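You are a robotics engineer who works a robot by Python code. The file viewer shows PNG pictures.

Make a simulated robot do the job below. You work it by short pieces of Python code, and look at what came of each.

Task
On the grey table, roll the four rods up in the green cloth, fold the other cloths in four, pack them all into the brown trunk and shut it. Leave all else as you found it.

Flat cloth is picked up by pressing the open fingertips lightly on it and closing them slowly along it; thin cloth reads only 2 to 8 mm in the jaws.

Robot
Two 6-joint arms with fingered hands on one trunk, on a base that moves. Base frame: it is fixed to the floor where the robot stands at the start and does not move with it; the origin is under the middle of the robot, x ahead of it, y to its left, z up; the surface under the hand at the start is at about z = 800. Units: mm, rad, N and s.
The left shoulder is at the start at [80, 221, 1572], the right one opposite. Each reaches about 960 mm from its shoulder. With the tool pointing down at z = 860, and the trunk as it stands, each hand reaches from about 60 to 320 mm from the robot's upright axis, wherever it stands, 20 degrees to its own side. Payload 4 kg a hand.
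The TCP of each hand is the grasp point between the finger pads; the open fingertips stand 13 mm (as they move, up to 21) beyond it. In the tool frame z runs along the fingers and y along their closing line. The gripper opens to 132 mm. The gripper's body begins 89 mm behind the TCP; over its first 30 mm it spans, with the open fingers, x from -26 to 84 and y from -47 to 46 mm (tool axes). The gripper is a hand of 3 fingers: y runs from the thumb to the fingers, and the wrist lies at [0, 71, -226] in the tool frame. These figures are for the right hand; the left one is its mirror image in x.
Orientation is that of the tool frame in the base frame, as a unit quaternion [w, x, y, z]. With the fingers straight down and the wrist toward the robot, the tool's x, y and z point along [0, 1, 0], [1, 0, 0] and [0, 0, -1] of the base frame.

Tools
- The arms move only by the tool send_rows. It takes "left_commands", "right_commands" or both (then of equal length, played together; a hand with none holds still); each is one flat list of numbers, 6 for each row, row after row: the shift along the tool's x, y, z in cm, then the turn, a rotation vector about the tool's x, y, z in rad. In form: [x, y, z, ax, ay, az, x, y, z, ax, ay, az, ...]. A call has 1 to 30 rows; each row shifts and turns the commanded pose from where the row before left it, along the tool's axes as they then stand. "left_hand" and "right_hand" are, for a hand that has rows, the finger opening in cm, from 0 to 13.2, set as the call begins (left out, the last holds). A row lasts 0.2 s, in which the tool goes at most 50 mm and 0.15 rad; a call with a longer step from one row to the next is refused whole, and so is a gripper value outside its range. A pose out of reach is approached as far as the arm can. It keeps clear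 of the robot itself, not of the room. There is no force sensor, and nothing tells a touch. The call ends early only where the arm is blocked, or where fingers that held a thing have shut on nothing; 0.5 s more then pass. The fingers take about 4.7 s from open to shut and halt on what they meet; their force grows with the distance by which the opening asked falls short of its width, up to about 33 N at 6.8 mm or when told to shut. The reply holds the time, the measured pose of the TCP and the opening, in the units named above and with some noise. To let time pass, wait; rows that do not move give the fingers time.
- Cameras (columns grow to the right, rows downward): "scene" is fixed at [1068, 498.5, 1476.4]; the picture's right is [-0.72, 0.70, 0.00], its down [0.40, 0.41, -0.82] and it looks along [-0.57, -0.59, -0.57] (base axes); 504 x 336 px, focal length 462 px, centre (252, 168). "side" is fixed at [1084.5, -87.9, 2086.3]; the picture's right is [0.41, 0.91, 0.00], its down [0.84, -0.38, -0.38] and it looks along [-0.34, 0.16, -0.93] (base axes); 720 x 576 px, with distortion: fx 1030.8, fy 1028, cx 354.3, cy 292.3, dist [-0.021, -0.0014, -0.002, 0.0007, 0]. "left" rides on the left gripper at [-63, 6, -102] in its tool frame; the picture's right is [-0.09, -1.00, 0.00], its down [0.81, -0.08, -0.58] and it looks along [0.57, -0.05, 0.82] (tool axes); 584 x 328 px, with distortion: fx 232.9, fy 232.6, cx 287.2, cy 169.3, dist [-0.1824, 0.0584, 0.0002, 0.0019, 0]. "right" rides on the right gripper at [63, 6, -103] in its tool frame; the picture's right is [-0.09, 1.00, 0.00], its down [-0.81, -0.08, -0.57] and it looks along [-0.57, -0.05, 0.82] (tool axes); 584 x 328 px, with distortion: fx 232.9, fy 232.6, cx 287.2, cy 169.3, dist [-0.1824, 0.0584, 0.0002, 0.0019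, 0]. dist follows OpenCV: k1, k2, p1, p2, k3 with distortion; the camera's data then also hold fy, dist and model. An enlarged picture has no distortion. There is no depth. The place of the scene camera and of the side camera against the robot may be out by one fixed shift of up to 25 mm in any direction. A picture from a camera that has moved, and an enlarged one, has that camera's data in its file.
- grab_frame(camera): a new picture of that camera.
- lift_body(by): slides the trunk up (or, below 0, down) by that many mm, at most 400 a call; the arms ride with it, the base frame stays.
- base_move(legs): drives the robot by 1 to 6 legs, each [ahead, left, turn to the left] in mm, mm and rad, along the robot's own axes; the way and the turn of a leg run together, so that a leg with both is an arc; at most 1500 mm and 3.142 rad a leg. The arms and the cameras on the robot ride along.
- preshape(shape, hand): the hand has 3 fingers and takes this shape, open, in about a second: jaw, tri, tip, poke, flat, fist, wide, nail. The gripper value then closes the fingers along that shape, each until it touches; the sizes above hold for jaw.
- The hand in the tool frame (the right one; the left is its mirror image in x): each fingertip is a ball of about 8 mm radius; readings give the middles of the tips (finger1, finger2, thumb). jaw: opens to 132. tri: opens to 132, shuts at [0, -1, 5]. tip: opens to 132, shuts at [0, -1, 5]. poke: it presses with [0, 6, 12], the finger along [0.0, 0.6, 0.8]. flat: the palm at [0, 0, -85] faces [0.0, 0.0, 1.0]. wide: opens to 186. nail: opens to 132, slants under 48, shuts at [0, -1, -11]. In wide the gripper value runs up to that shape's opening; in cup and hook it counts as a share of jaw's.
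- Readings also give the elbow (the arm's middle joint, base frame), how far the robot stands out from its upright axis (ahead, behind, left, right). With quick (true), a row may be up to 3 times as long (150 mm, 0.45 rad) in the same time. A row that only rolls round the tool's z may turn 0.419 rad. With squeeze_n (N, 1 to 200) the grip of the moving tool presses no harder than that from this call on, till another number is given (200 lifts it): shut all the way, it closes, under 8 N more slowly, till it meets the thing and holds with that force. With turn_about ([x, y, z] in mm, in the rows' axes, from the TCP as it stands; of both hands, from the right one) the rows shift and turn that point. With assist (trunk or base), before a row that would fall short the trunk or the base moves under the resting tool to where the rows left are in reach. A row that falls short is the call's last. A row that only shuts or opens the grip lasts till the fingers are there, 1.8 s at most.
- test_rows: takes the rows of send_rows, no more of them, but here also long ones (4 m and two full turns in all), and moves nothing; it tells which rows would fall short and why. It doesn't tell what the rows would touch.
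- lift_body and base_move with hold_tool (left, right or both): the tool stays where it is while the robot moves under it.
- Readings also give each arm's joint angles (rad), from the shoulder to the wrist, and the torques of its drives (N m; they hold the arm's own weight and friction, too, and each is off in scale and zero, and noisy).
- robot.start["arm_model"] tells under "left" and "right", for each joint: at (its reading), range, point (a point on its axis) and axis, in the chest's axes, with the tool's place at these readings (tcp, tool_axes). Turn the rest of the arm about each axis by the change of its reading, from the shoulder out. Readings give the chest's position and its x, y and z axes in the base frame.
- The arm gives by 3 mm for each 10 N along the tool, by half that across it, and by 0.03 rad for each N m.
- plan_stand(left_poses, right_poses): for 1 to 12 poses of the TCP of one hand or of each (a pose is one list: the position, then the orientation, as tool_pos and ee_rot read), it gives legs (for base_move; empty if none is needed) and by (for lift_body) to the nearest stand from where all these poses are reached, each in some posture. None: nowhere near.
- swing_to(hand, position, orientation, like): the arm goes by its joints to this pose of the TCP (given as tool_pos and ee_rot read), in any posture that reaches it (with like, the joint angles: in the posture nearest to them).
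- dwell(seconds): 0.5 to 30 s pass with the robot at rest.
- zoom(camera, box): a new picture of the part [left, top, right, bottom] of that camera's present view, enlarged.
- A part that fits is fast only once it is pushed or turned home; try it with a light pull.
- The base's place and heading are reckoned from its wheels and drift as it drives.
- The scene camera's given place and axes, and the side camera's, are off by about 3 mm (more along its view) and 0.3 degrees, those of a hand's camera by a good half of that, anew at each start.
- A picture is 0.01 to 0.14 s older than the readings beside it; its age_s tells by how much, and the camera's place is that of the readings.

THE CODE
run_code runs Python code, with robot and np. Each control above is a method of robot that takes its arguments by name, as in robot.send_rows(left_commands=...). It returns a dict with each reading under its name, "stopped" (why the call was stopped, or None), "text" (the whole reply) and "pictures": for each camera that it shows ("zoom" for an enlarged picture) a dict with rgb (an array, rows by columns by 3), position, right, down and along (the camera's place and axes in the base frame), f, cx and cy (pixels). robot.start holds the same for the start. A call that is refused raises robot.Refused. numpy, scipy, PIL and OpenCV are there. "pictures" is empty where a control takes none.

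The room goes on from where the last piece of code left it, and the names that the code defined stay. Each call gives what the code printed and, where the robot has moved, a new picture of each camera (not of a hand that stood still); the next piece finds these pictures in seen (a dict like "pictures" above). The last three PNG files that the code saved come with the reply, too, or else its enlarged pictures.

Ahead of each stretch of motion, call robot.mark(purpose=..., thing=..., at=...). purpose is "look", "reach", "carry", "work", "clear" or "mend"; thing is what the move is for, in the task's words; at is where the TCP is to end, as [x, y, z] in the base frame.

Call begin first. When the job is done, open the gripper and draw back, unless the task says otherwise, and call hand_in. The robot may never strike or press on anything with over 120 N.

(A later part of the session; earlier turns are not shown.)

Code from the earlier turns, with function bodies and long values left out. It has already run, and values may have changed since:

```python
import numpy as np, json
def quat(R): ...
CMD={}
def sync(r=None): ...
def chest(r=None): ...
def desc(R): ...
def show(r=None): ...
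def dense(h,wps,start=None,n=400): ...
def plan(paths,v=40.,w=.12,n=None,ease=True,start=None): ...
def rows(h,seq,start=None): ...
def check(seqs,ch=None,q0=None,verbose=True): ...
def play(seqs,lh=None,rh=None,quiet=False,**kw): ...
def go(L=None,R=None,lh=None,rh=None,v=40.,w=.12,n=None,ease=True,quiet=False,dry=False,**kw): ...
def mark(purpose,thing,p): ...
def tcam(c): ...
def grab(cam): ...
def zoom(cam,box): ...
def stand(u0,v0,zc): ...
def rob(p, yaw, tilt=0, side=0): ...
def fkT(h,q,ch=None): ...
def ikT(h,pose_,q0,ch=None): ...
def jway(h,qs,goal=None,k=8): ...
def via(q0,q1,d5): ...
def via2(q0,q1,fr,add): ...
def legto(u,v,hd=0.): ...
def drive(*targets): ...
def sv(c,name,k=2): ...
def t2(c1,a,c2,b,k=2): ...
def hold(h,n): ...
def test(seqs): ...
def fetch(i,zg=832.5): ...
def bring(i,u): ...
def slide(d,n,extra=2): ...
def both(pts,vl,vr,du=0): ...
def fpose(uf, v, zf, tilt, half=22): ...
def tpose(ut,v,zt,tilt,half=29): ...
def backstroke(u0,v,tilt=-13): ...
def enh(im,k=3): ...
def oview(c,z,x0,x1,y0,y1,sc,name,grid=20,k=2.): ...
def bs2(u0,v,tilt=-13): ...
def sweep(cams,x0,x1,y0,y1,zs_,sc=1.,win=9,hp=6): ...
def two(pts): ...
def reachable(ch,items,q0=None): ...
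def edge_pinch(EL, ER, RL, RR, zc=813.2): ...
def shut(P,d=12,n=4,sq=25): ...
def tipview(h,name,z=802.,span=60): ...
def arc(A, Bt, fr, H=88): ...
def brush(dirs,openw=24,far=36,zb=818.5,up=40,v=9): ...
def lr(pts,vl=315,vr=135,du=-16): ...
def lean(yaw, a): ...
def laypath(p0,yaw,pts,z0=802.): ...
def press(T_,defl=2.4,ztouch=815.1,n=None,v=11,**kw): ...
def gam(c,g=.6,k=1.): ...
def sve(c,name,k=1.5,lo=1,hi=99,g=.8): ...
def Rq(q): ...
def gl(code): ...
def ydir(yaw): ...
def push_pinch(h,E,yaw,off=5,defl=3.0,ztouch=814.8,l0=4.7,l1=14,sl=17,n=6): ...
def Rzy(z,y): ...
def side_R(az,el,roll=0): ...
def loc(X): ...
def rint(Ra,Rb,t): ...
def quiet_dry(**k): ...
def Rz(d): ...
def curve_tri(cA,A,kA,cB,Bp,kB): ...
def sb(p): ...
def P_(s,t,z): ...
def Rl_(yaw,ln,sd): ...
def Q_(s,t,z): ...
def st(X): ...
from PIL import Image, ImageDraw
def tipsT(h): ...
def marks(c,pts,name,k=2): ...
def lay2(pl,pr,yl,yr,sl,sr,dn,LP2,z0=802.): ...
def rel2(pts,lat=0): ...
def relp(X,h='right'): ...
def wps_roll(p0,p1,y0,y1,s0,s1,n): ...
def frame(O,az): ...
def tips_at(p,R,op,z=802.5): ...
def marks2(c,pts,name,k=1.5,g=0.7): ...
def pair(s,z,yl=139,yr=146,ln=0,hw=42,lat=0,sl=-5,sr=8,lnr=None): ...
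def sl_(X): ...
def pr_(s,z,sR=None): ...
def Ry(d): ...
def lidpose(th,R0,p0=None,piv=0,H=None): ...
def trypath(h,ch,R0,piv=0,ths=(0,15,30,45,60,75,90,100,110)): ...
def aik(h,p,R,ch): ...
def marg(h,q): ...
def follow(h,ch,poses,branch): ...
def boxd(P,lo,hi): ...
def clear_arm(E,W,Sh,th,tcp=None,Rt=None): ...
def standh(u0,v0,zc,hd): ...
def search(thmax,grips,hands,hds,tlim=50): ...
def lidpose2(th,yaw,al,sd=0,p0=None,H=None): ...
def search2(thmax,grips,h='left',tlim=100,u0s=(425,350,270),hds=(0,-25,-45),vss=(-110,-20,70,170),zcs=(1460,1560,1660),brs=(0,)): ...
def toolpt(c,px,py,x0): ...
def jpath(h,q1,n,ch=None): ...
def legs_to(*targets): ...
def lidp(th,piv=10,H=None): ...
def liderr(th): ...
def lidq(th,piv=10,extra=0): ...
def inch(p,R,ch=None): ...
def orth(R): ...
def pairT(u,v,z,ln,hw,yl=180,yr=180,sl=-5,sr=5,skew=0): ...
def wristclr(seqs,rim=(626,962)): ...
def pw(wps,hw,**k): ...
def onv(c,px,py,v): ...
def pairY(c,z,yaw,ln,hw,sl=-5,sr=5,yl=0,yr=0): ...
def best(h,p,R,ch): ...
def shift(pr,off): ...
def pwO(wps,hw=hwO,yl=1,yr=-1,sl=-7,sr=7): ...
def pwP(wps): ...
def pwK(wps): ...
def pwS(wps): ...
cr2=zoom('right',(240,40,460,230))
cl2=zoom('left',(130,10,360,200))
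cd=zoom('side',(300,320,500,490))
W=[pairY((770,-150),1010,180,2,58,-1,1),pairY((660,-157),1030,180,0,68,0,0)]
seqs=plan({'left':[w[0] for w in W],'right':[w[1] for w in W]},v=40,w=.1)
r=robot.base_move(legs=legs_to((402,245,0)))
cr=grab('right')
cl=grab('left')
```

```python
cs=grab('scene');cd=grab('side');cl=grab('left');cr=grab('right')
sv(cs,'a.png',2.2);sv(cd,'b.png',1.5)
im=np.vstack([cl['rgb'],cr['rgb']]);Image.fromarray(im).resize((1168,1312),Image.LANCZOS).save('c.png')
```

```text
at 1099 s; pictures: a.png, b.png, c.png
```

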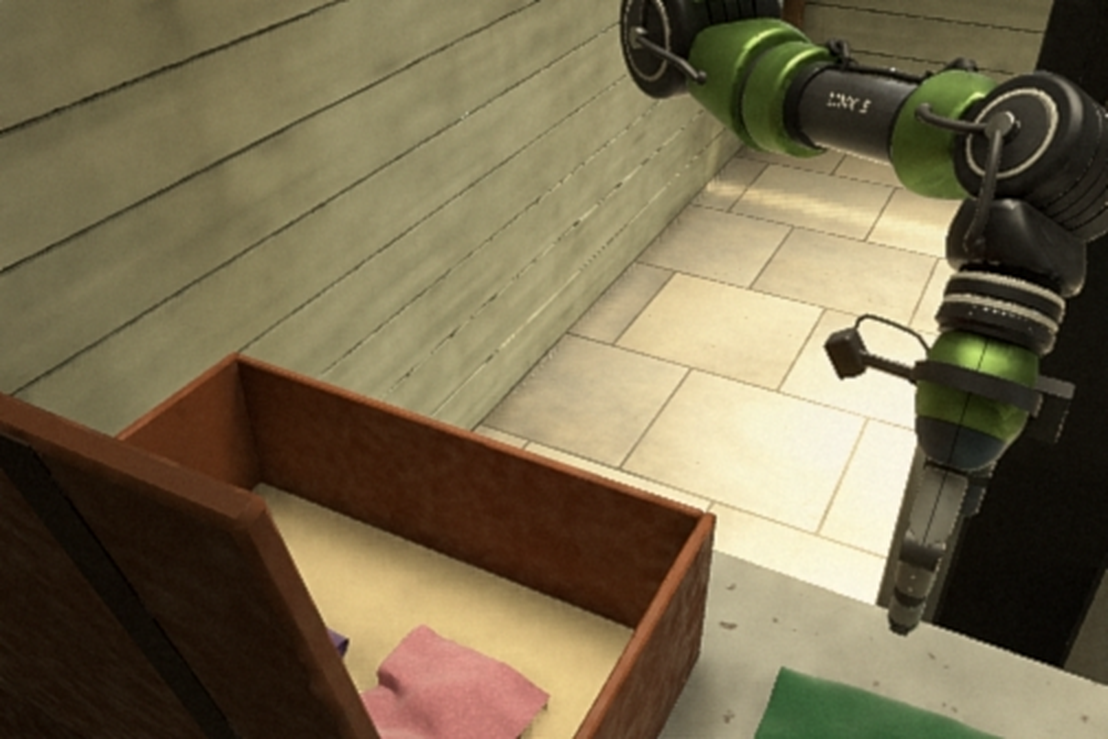

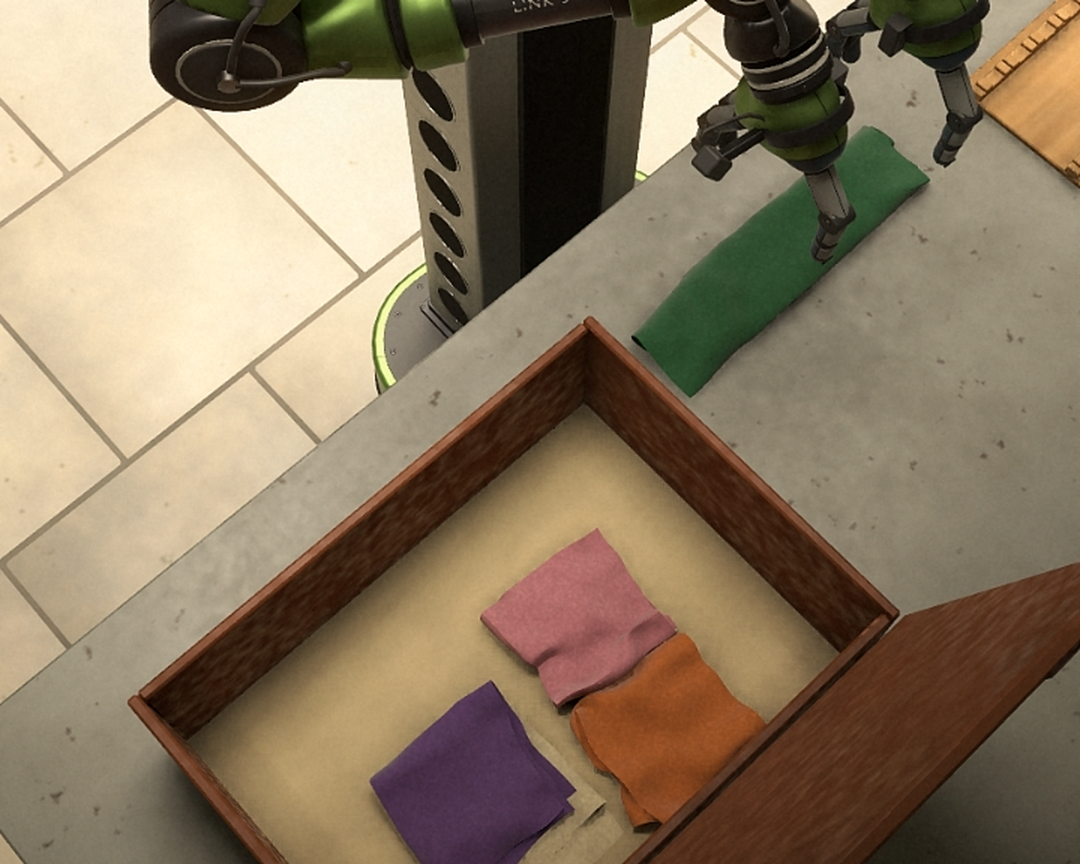

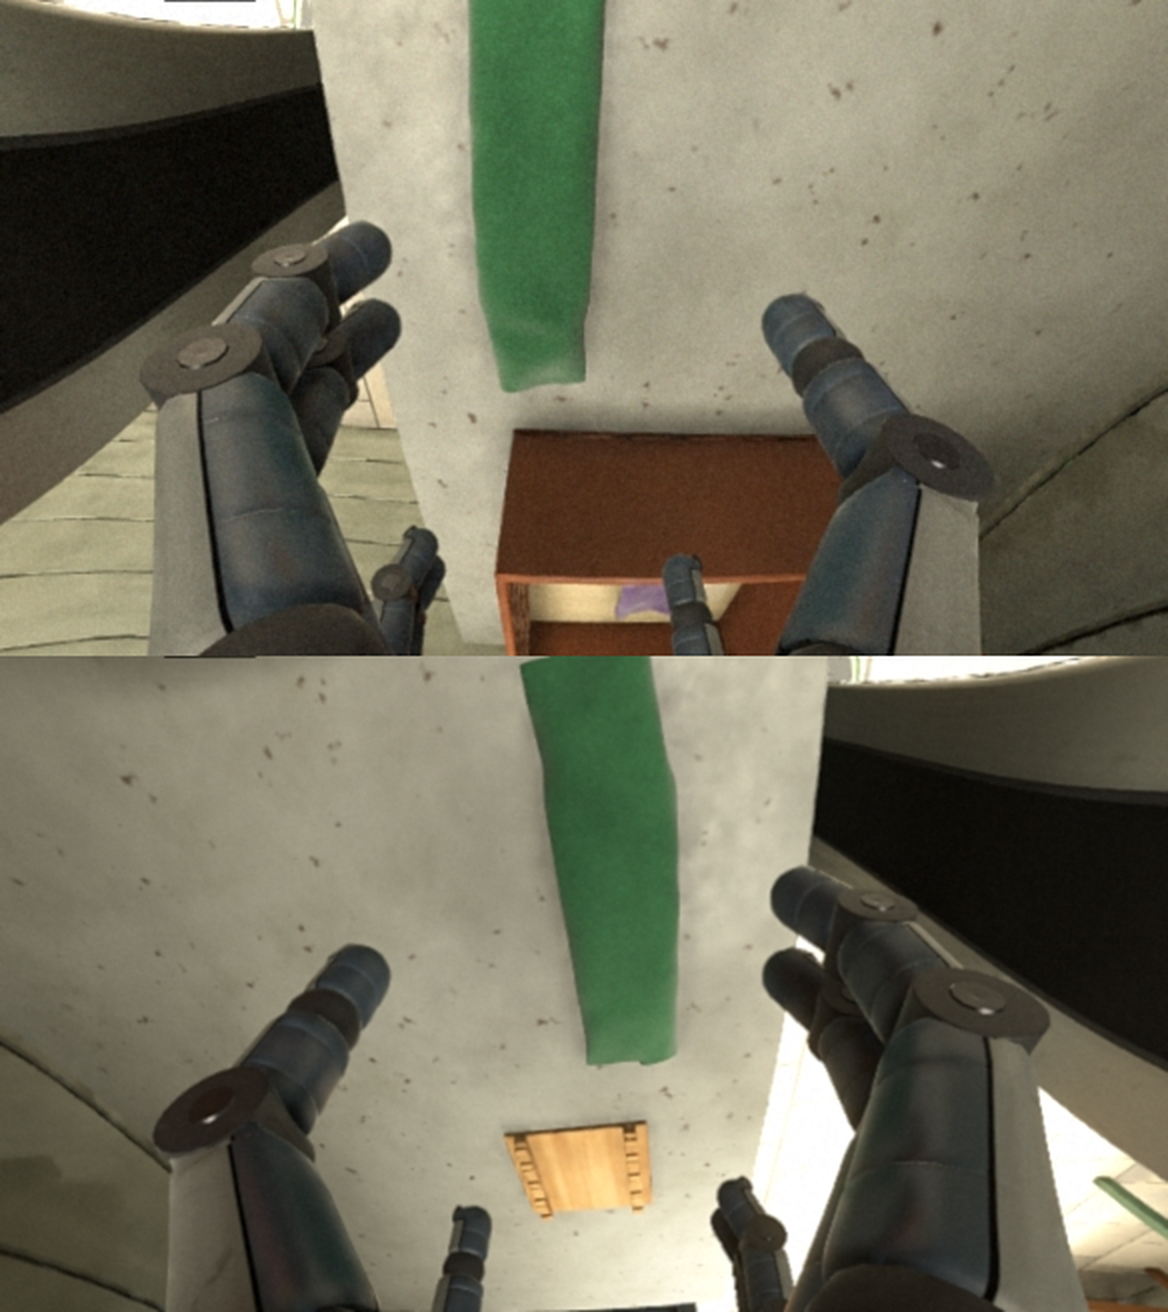

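```python
z1=zoom('side',(400,60,660,280));sve(z1,'a.png',1.5)
z2=zoom('left',(215,120,335,210));sve(z2,'b.png',1.8)
z3=zoom('right',(255,140,375,220));sve(z3,'c.png',1.8)
```

```text
at 1099 s; pictures: a.png, b.png, c.png
```

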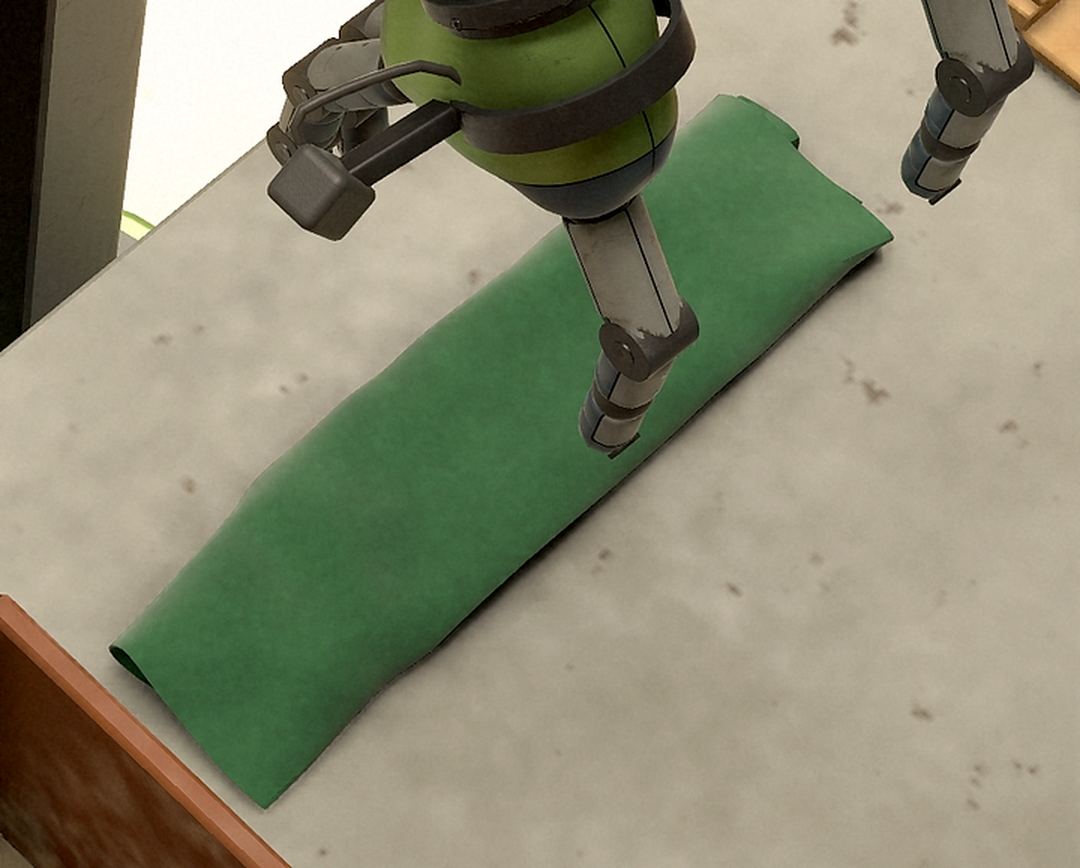

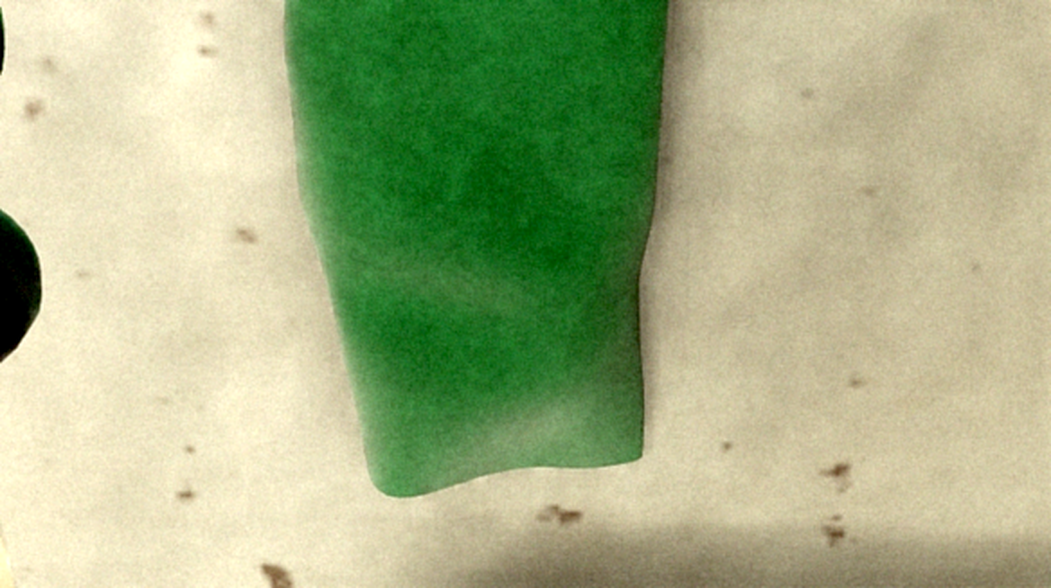

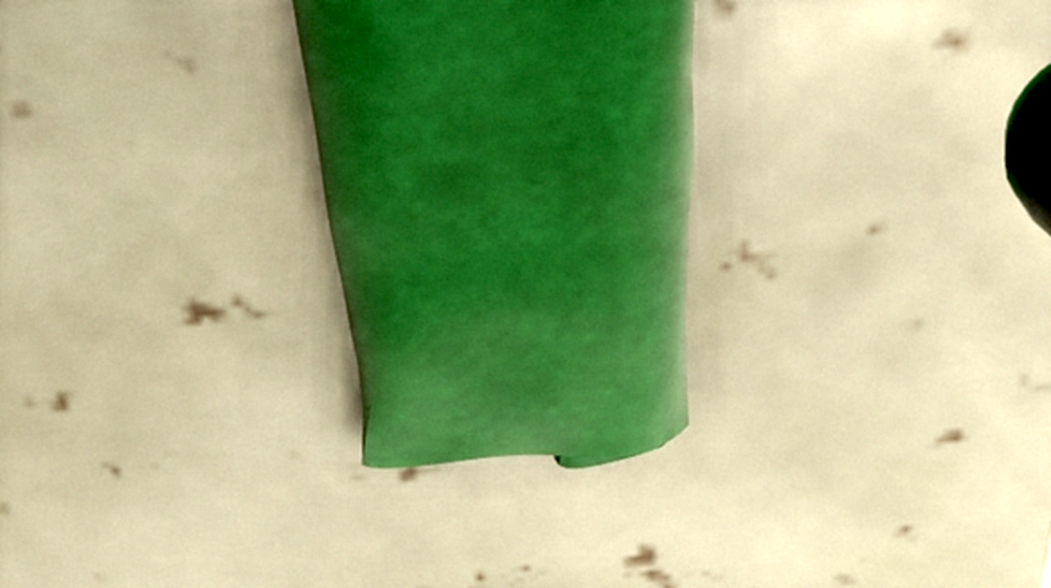

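```python
mark('reach','green roll',(631,255,816))
Rv=Rl_(181,0,0)
seqs=plan({'left':[(np.array([634,321,930.]),Rv),(np.array([629,323,850.]),Rv)],'right':[(np.array([638,185,930.]),Rv),(np.array([634,187,850.]),Rv)]},v=30)
check(seqs)
if test(seqs):
    play(seqs,102,102)
    cl=grab('left');cr=grab('right')
    marks(cl,[(629-59,323,803),(629+59,323,803),(629,323,815)],'a.png');marks(cr,[(634-59,187,803),(634+59,187,803),(634,187,815)],'b.png')
```

```text
left 9 rows; ik err 0.0 margins [0.81 0.59 0.32 2.12 0.7  0.86] max dq 0.09 end [-1.06 -0.49  1.7  -0.74 -0.99 -1.71]
right 9 rows; ik err 0.0 margins [0.78 0.61 0.32 2.13 0.69 0.86] max dq 0.09 end [-1.08 -0.45  1.68 -0.73 -0.99 -1.74]
every row is in reach
t 1102.4 stopped None
  left [629.2 325.1 849.8] yaw -179 tilt -0 side -0 err [ 0.2  2.1 -0.2] open 101.5 tips [[-12.5, 59.1, 4.3], [12.2, 57.8, 4.6], [-0.5, -60.3, 3.4]] q [-1.08 -0.49  1.71 -0.75 -1.   -1.69]
  right [634.  189.2 849.3] yaw -179 tilt -0 side -0 err [ 0.   2.2 -0.7] open 102.2 tips [[12.8, 58.8, 6.2], [-12.1, 58.6, 5.4], [0.6, -60.5, 3.9]] q [-1.1  -0.45  1.68 -0.74 -1.01 -1.72]
at 1102 s; pictures: scene, right, left, side, a.png, b.png
```

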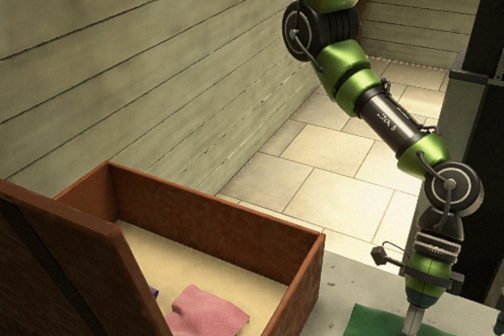

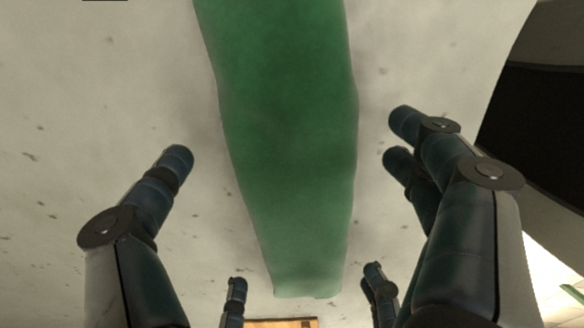

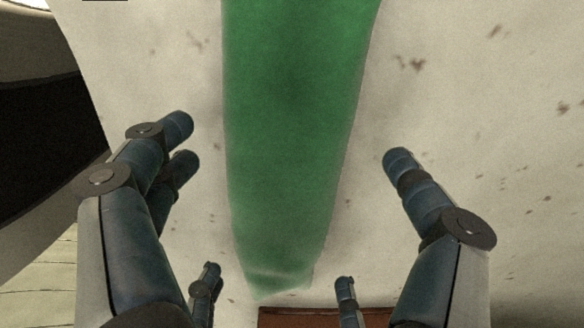

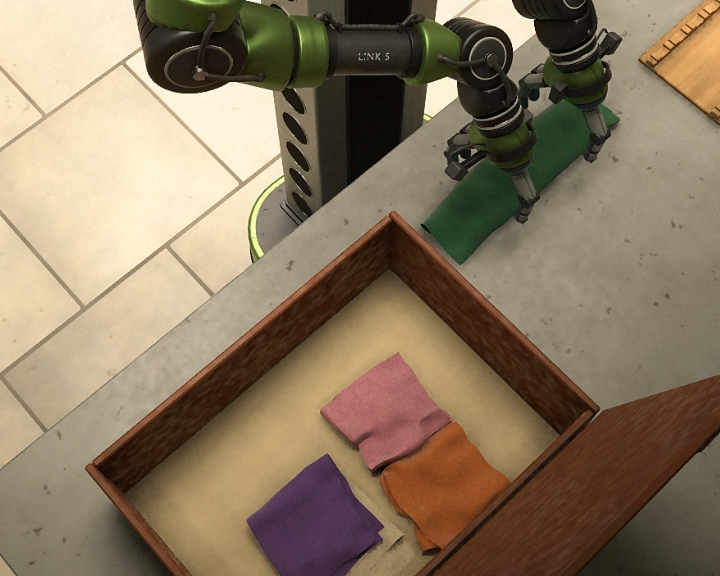

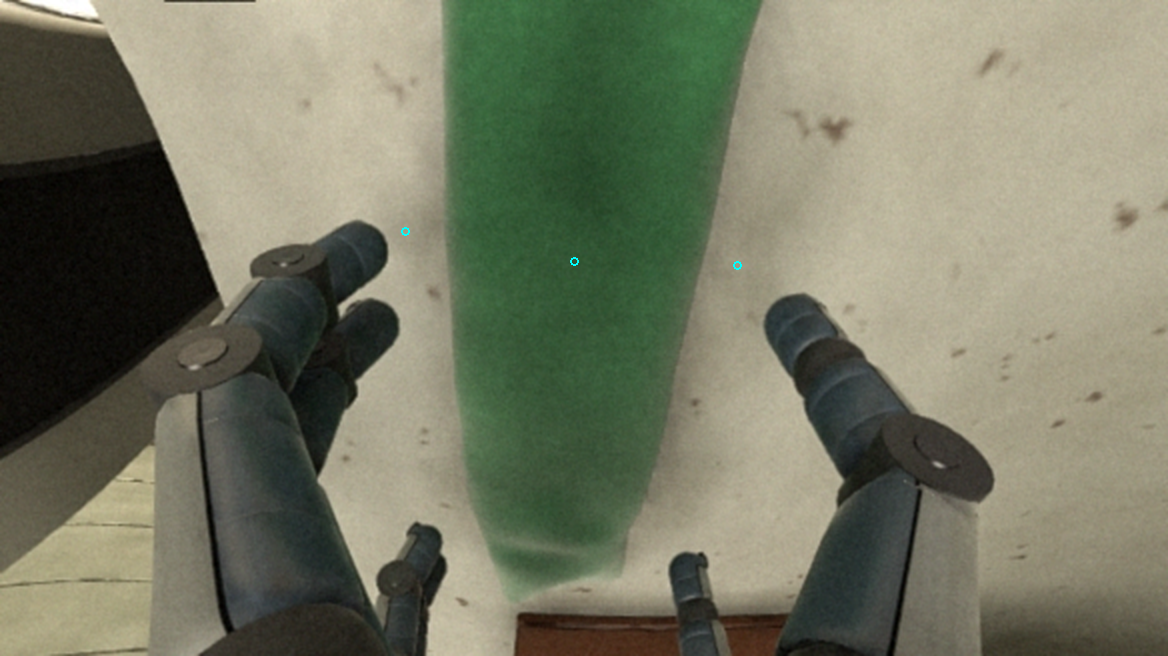

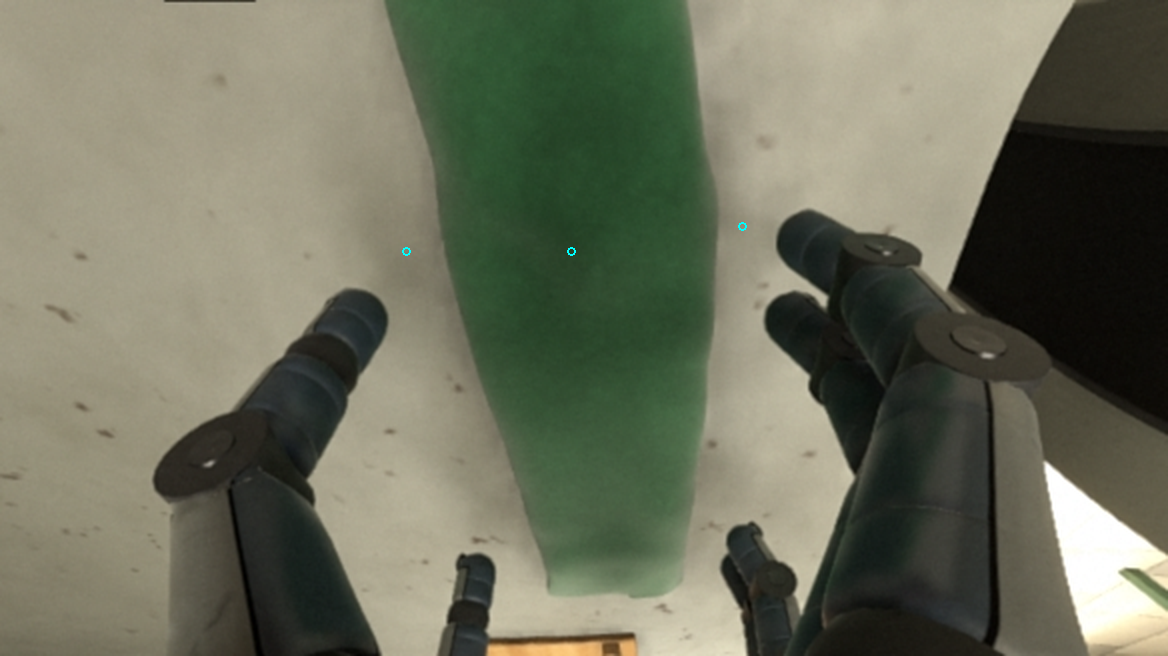

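```python
seqs=plan({'left':[(np.array([630,321,816.2]),Rv)],'right':[(np.array([633,185,816.6]),Rv)]},v=9)
if test(seqs):
    play(seqs,106,106)
    z0={h:[CMD[h]]*9 for h in ('left','right')}
    r=play(z0,0,0,squeeze_n=15)
    cl=grab('left');cr=grab('right')
    im=np.vstack([cl['rgb'],cr['rgb']]);Image.fromarray(im).resize((1168,1312),Image.LANCZOS).save('c.png')
```

```text
every row is in reach
t 1104.1 stopped None
  left [629.7 323.  816.4] yaw -179 tilt -0 side -0 err [-0.3  2.   0.2] open 105.8 tips [[-11.6, 59.4, 5.2], [12.0, 61.1, 5.2], [-0.4, -62.9, 4.2]] q [-1.09 -0.44  1.57 -0.79 -0.94 -1.61]
  right [633.5 186.9 815.9] yaw -179 tilt -0 side -0 err [ 0.5  1.9 -0.7] open 105.2 tips [[12.0, 61.3, 4.6], [-12.4, 59.9, 5.4], [-0.1, -61.2, 4.1]] q [-1.1  -0.41  1.55 -0.78 -0.94 -1.64]
t 1111.4 stopped None
  left [629.5 323.1 817.3] yaw -179 tilt 0 side -0 err [-0.5  2.1  1.1] open 44.0 tips [[-11.5, 10.7, 5.7], [12.7, 12.0, 5.8], [0.0, -53.4, 4.0]] q [-1.09 -0.44  1.57 -0.79 -0.94 -1.61]
  right [633.6 187.  818.8] yaw -179 tilt 0 side -0 err [0.6 2.  2.2] open 46.5 tips [[12.4, 26.0, 5.1], [-12.1, 23.3, 4.5], [-0.2, -39.5, 5.3]] q [-1.1  -0.42  1.56 -0.79 -0.94 -1.64]
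at 1111 s; pictures: scene, right, left, side, c.png
```

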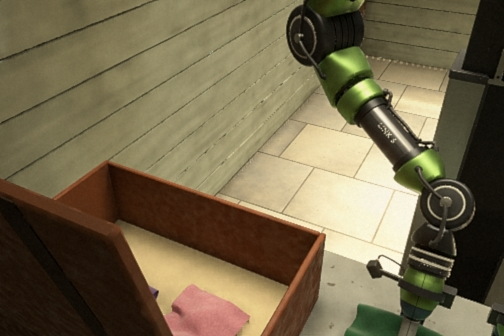

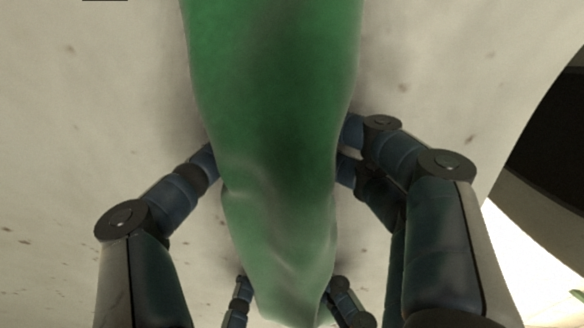

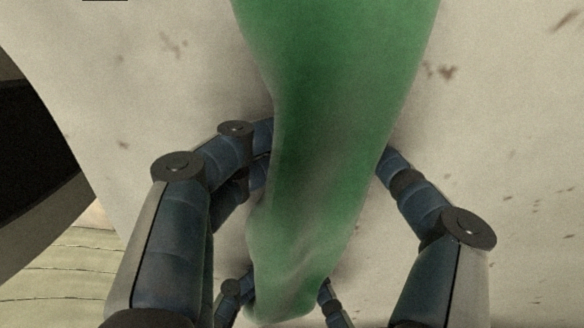

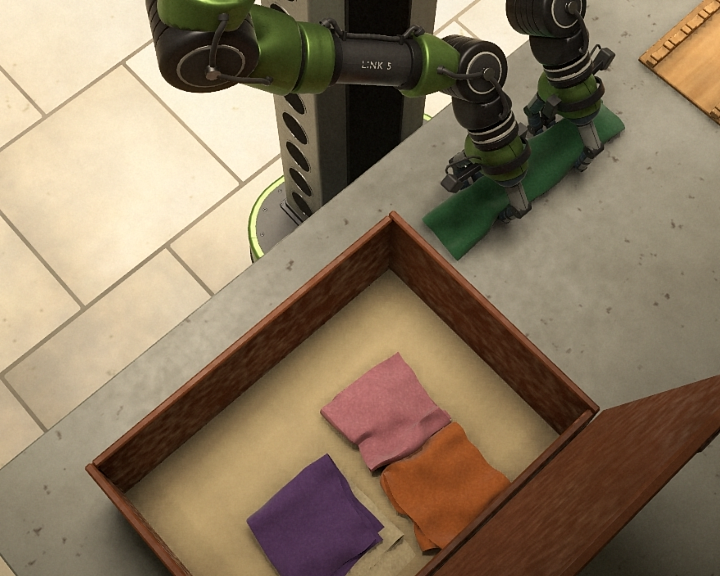

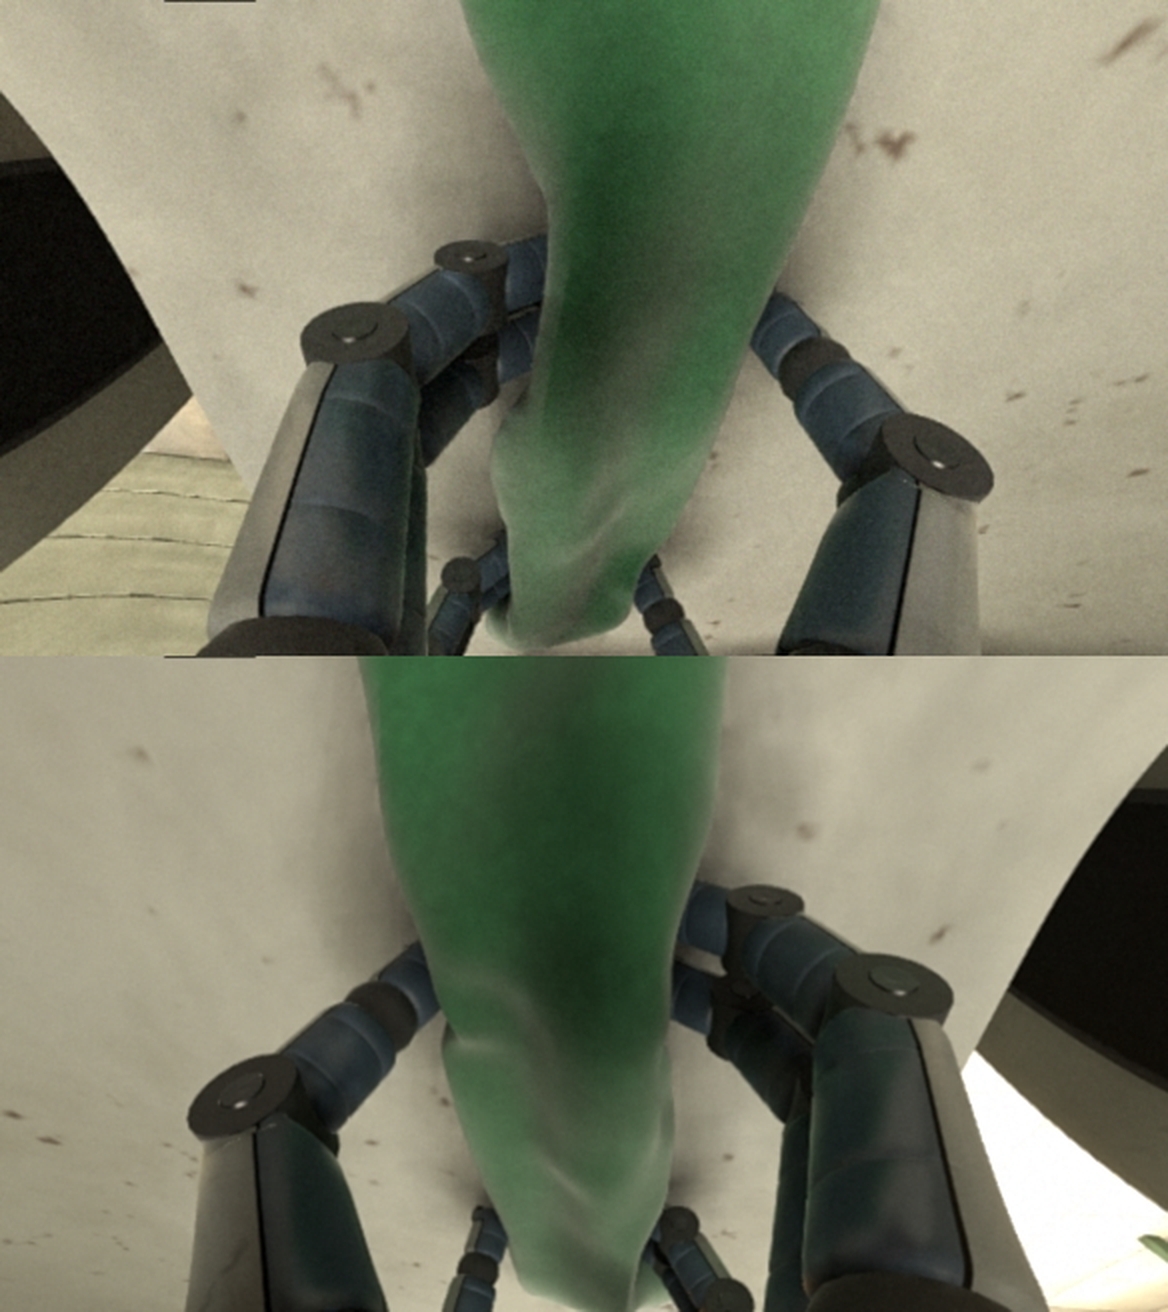

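```python
mark('carry','green roll',(640,255,1050))
seqs=slide({'left':(0,0,24),'right':(0,0,24)},8,2)
r=play(seqs,0,0,squeeze_n=15)
cl=grab('left');cr=grab('right')
im=np.vstack([cl['rgb'],cr['rgb']]);Image.fromarray(im).resize((1168,1312),Image.LANCZOS).save('c.png')
z1=zoom('side',(400,60,660,280));sve(z1,'a.png',1.5)
```

```text
t 1114.7 stopped None
  left [629.8 323.  840.2] yaw -179 tilt -0 side -0 err [-0.2  2.   0. ] open 13.0 tips [[-12.3, -9.8, 0.7], [12.3, -6.8, 1.9], [-0.2, -26.8, 2.5]] q [-1.08 -0.48  1.67 -0.76 -0.98 -1.67]
  right [632.7 186.8 841.1] yaw -179 tilt -0 side -0 err [-0.3  1.8  0.5] open 10.8 tips [[12.7, 4.4, 2.8], [-11.5, 1.9, 3.1], [0.0, -14.1, 0.7]] q [-1.1  -0.45  1.65 -0.75 -0.99 -1.7 ]
at 1116 s; pictures: scene, right, left, side, c.png, a.png
```

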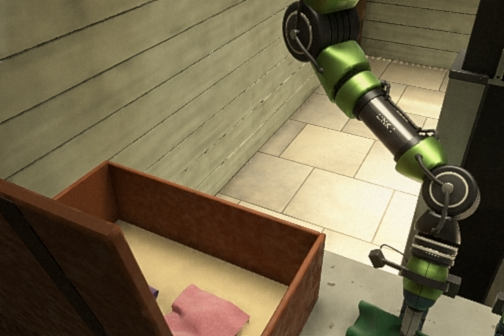

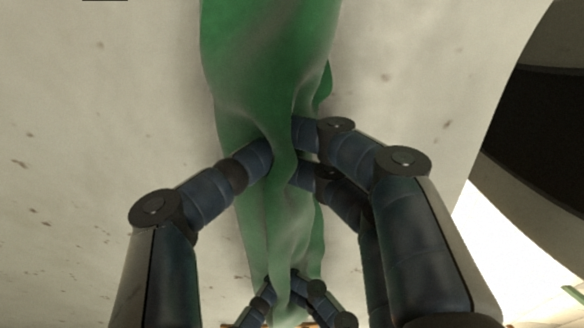

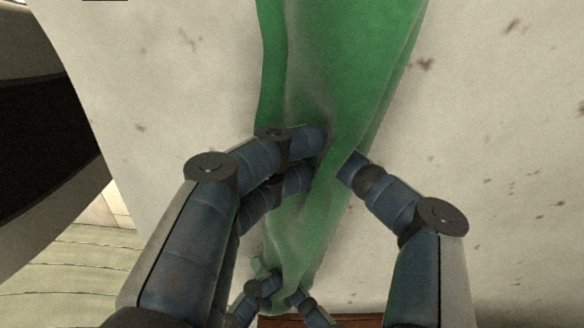

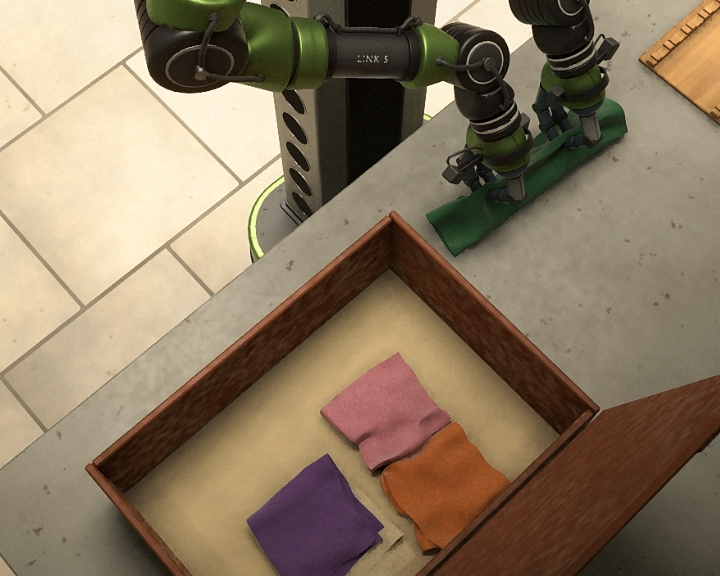

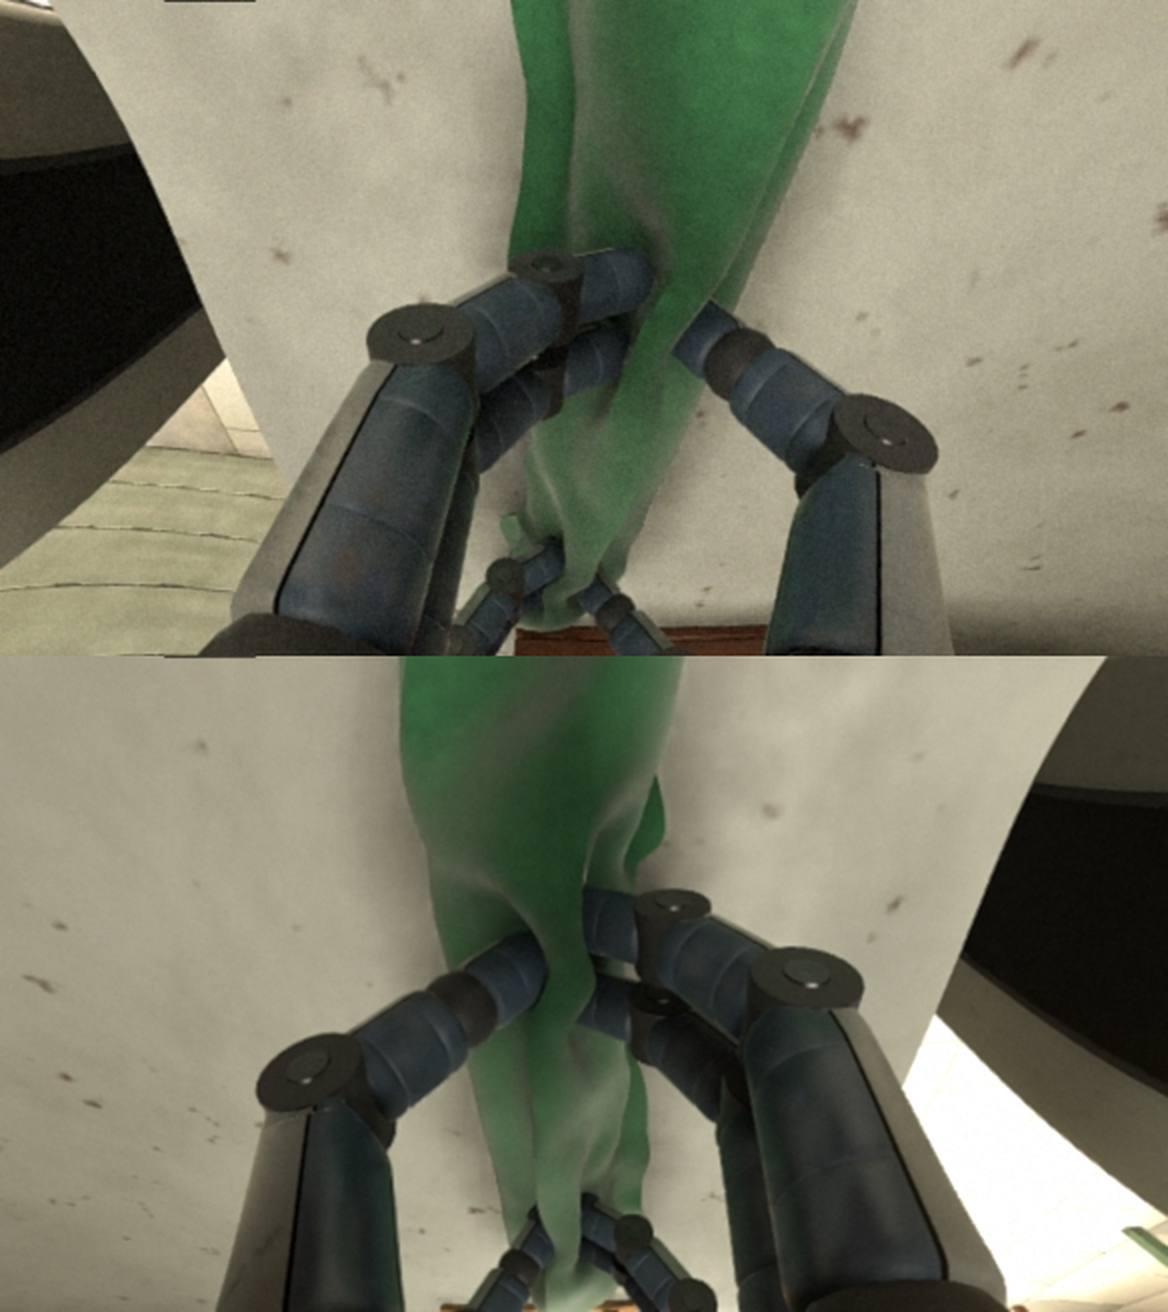

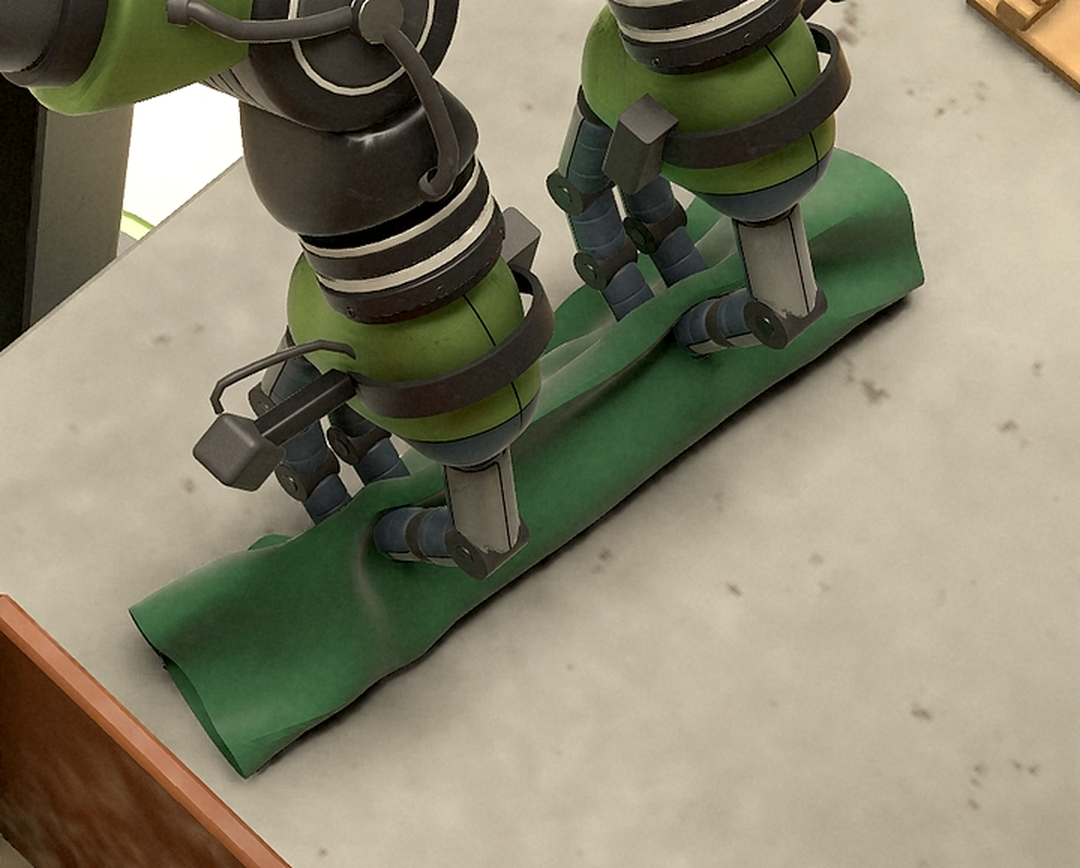

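```python
seqs=slide({'left':(0,0,45),'right':(0,0,45)},9,1)
r=play(seqs,0,0,squeeze_n=15)
cl=grab('left');cr=grab('right')
im=np.vstack([cl['rgb'],cr['rgb']]);Image.fromarray(im).resize((1168,1312),Image.LANCZOS).save('c.png')
z1=zoom('side',(400,60,660,280));sve(z1,'a.png',1.5)
z2=zoom('scene',(320,240,464,336));sve(z2,'b.png',2)
```

```text
t 1118.3 stopped None
  left [630.9 323.1 884.6] yaw -179 tilt -0 side -0 err [ 0.9  2.1 -0.6] open 12.2 tips [[-11.3, -7.7, 0.3], [11.6, -6.8, 1.6], [-0.1, -25.9, 1.1]] q [-1.08 -0.52  1.84 -0.71 -1.07 -1.77]
  right [633.5 186.7 884.7] yaw -179 tilt -0 side -0 err [ 0.5  1.7 -0.9] open 6.0 tips [[12.1, 1.8, 3.5], [-11.2, 3.3, 3.5], [-0.8, -13.6, 1.9]] q [-1.1  -0.49  1.82 -0.7  -1.08 -1.8 ]
at 1119 s; pictures: scene, right, left, side, c.png, a.png, b.png
```

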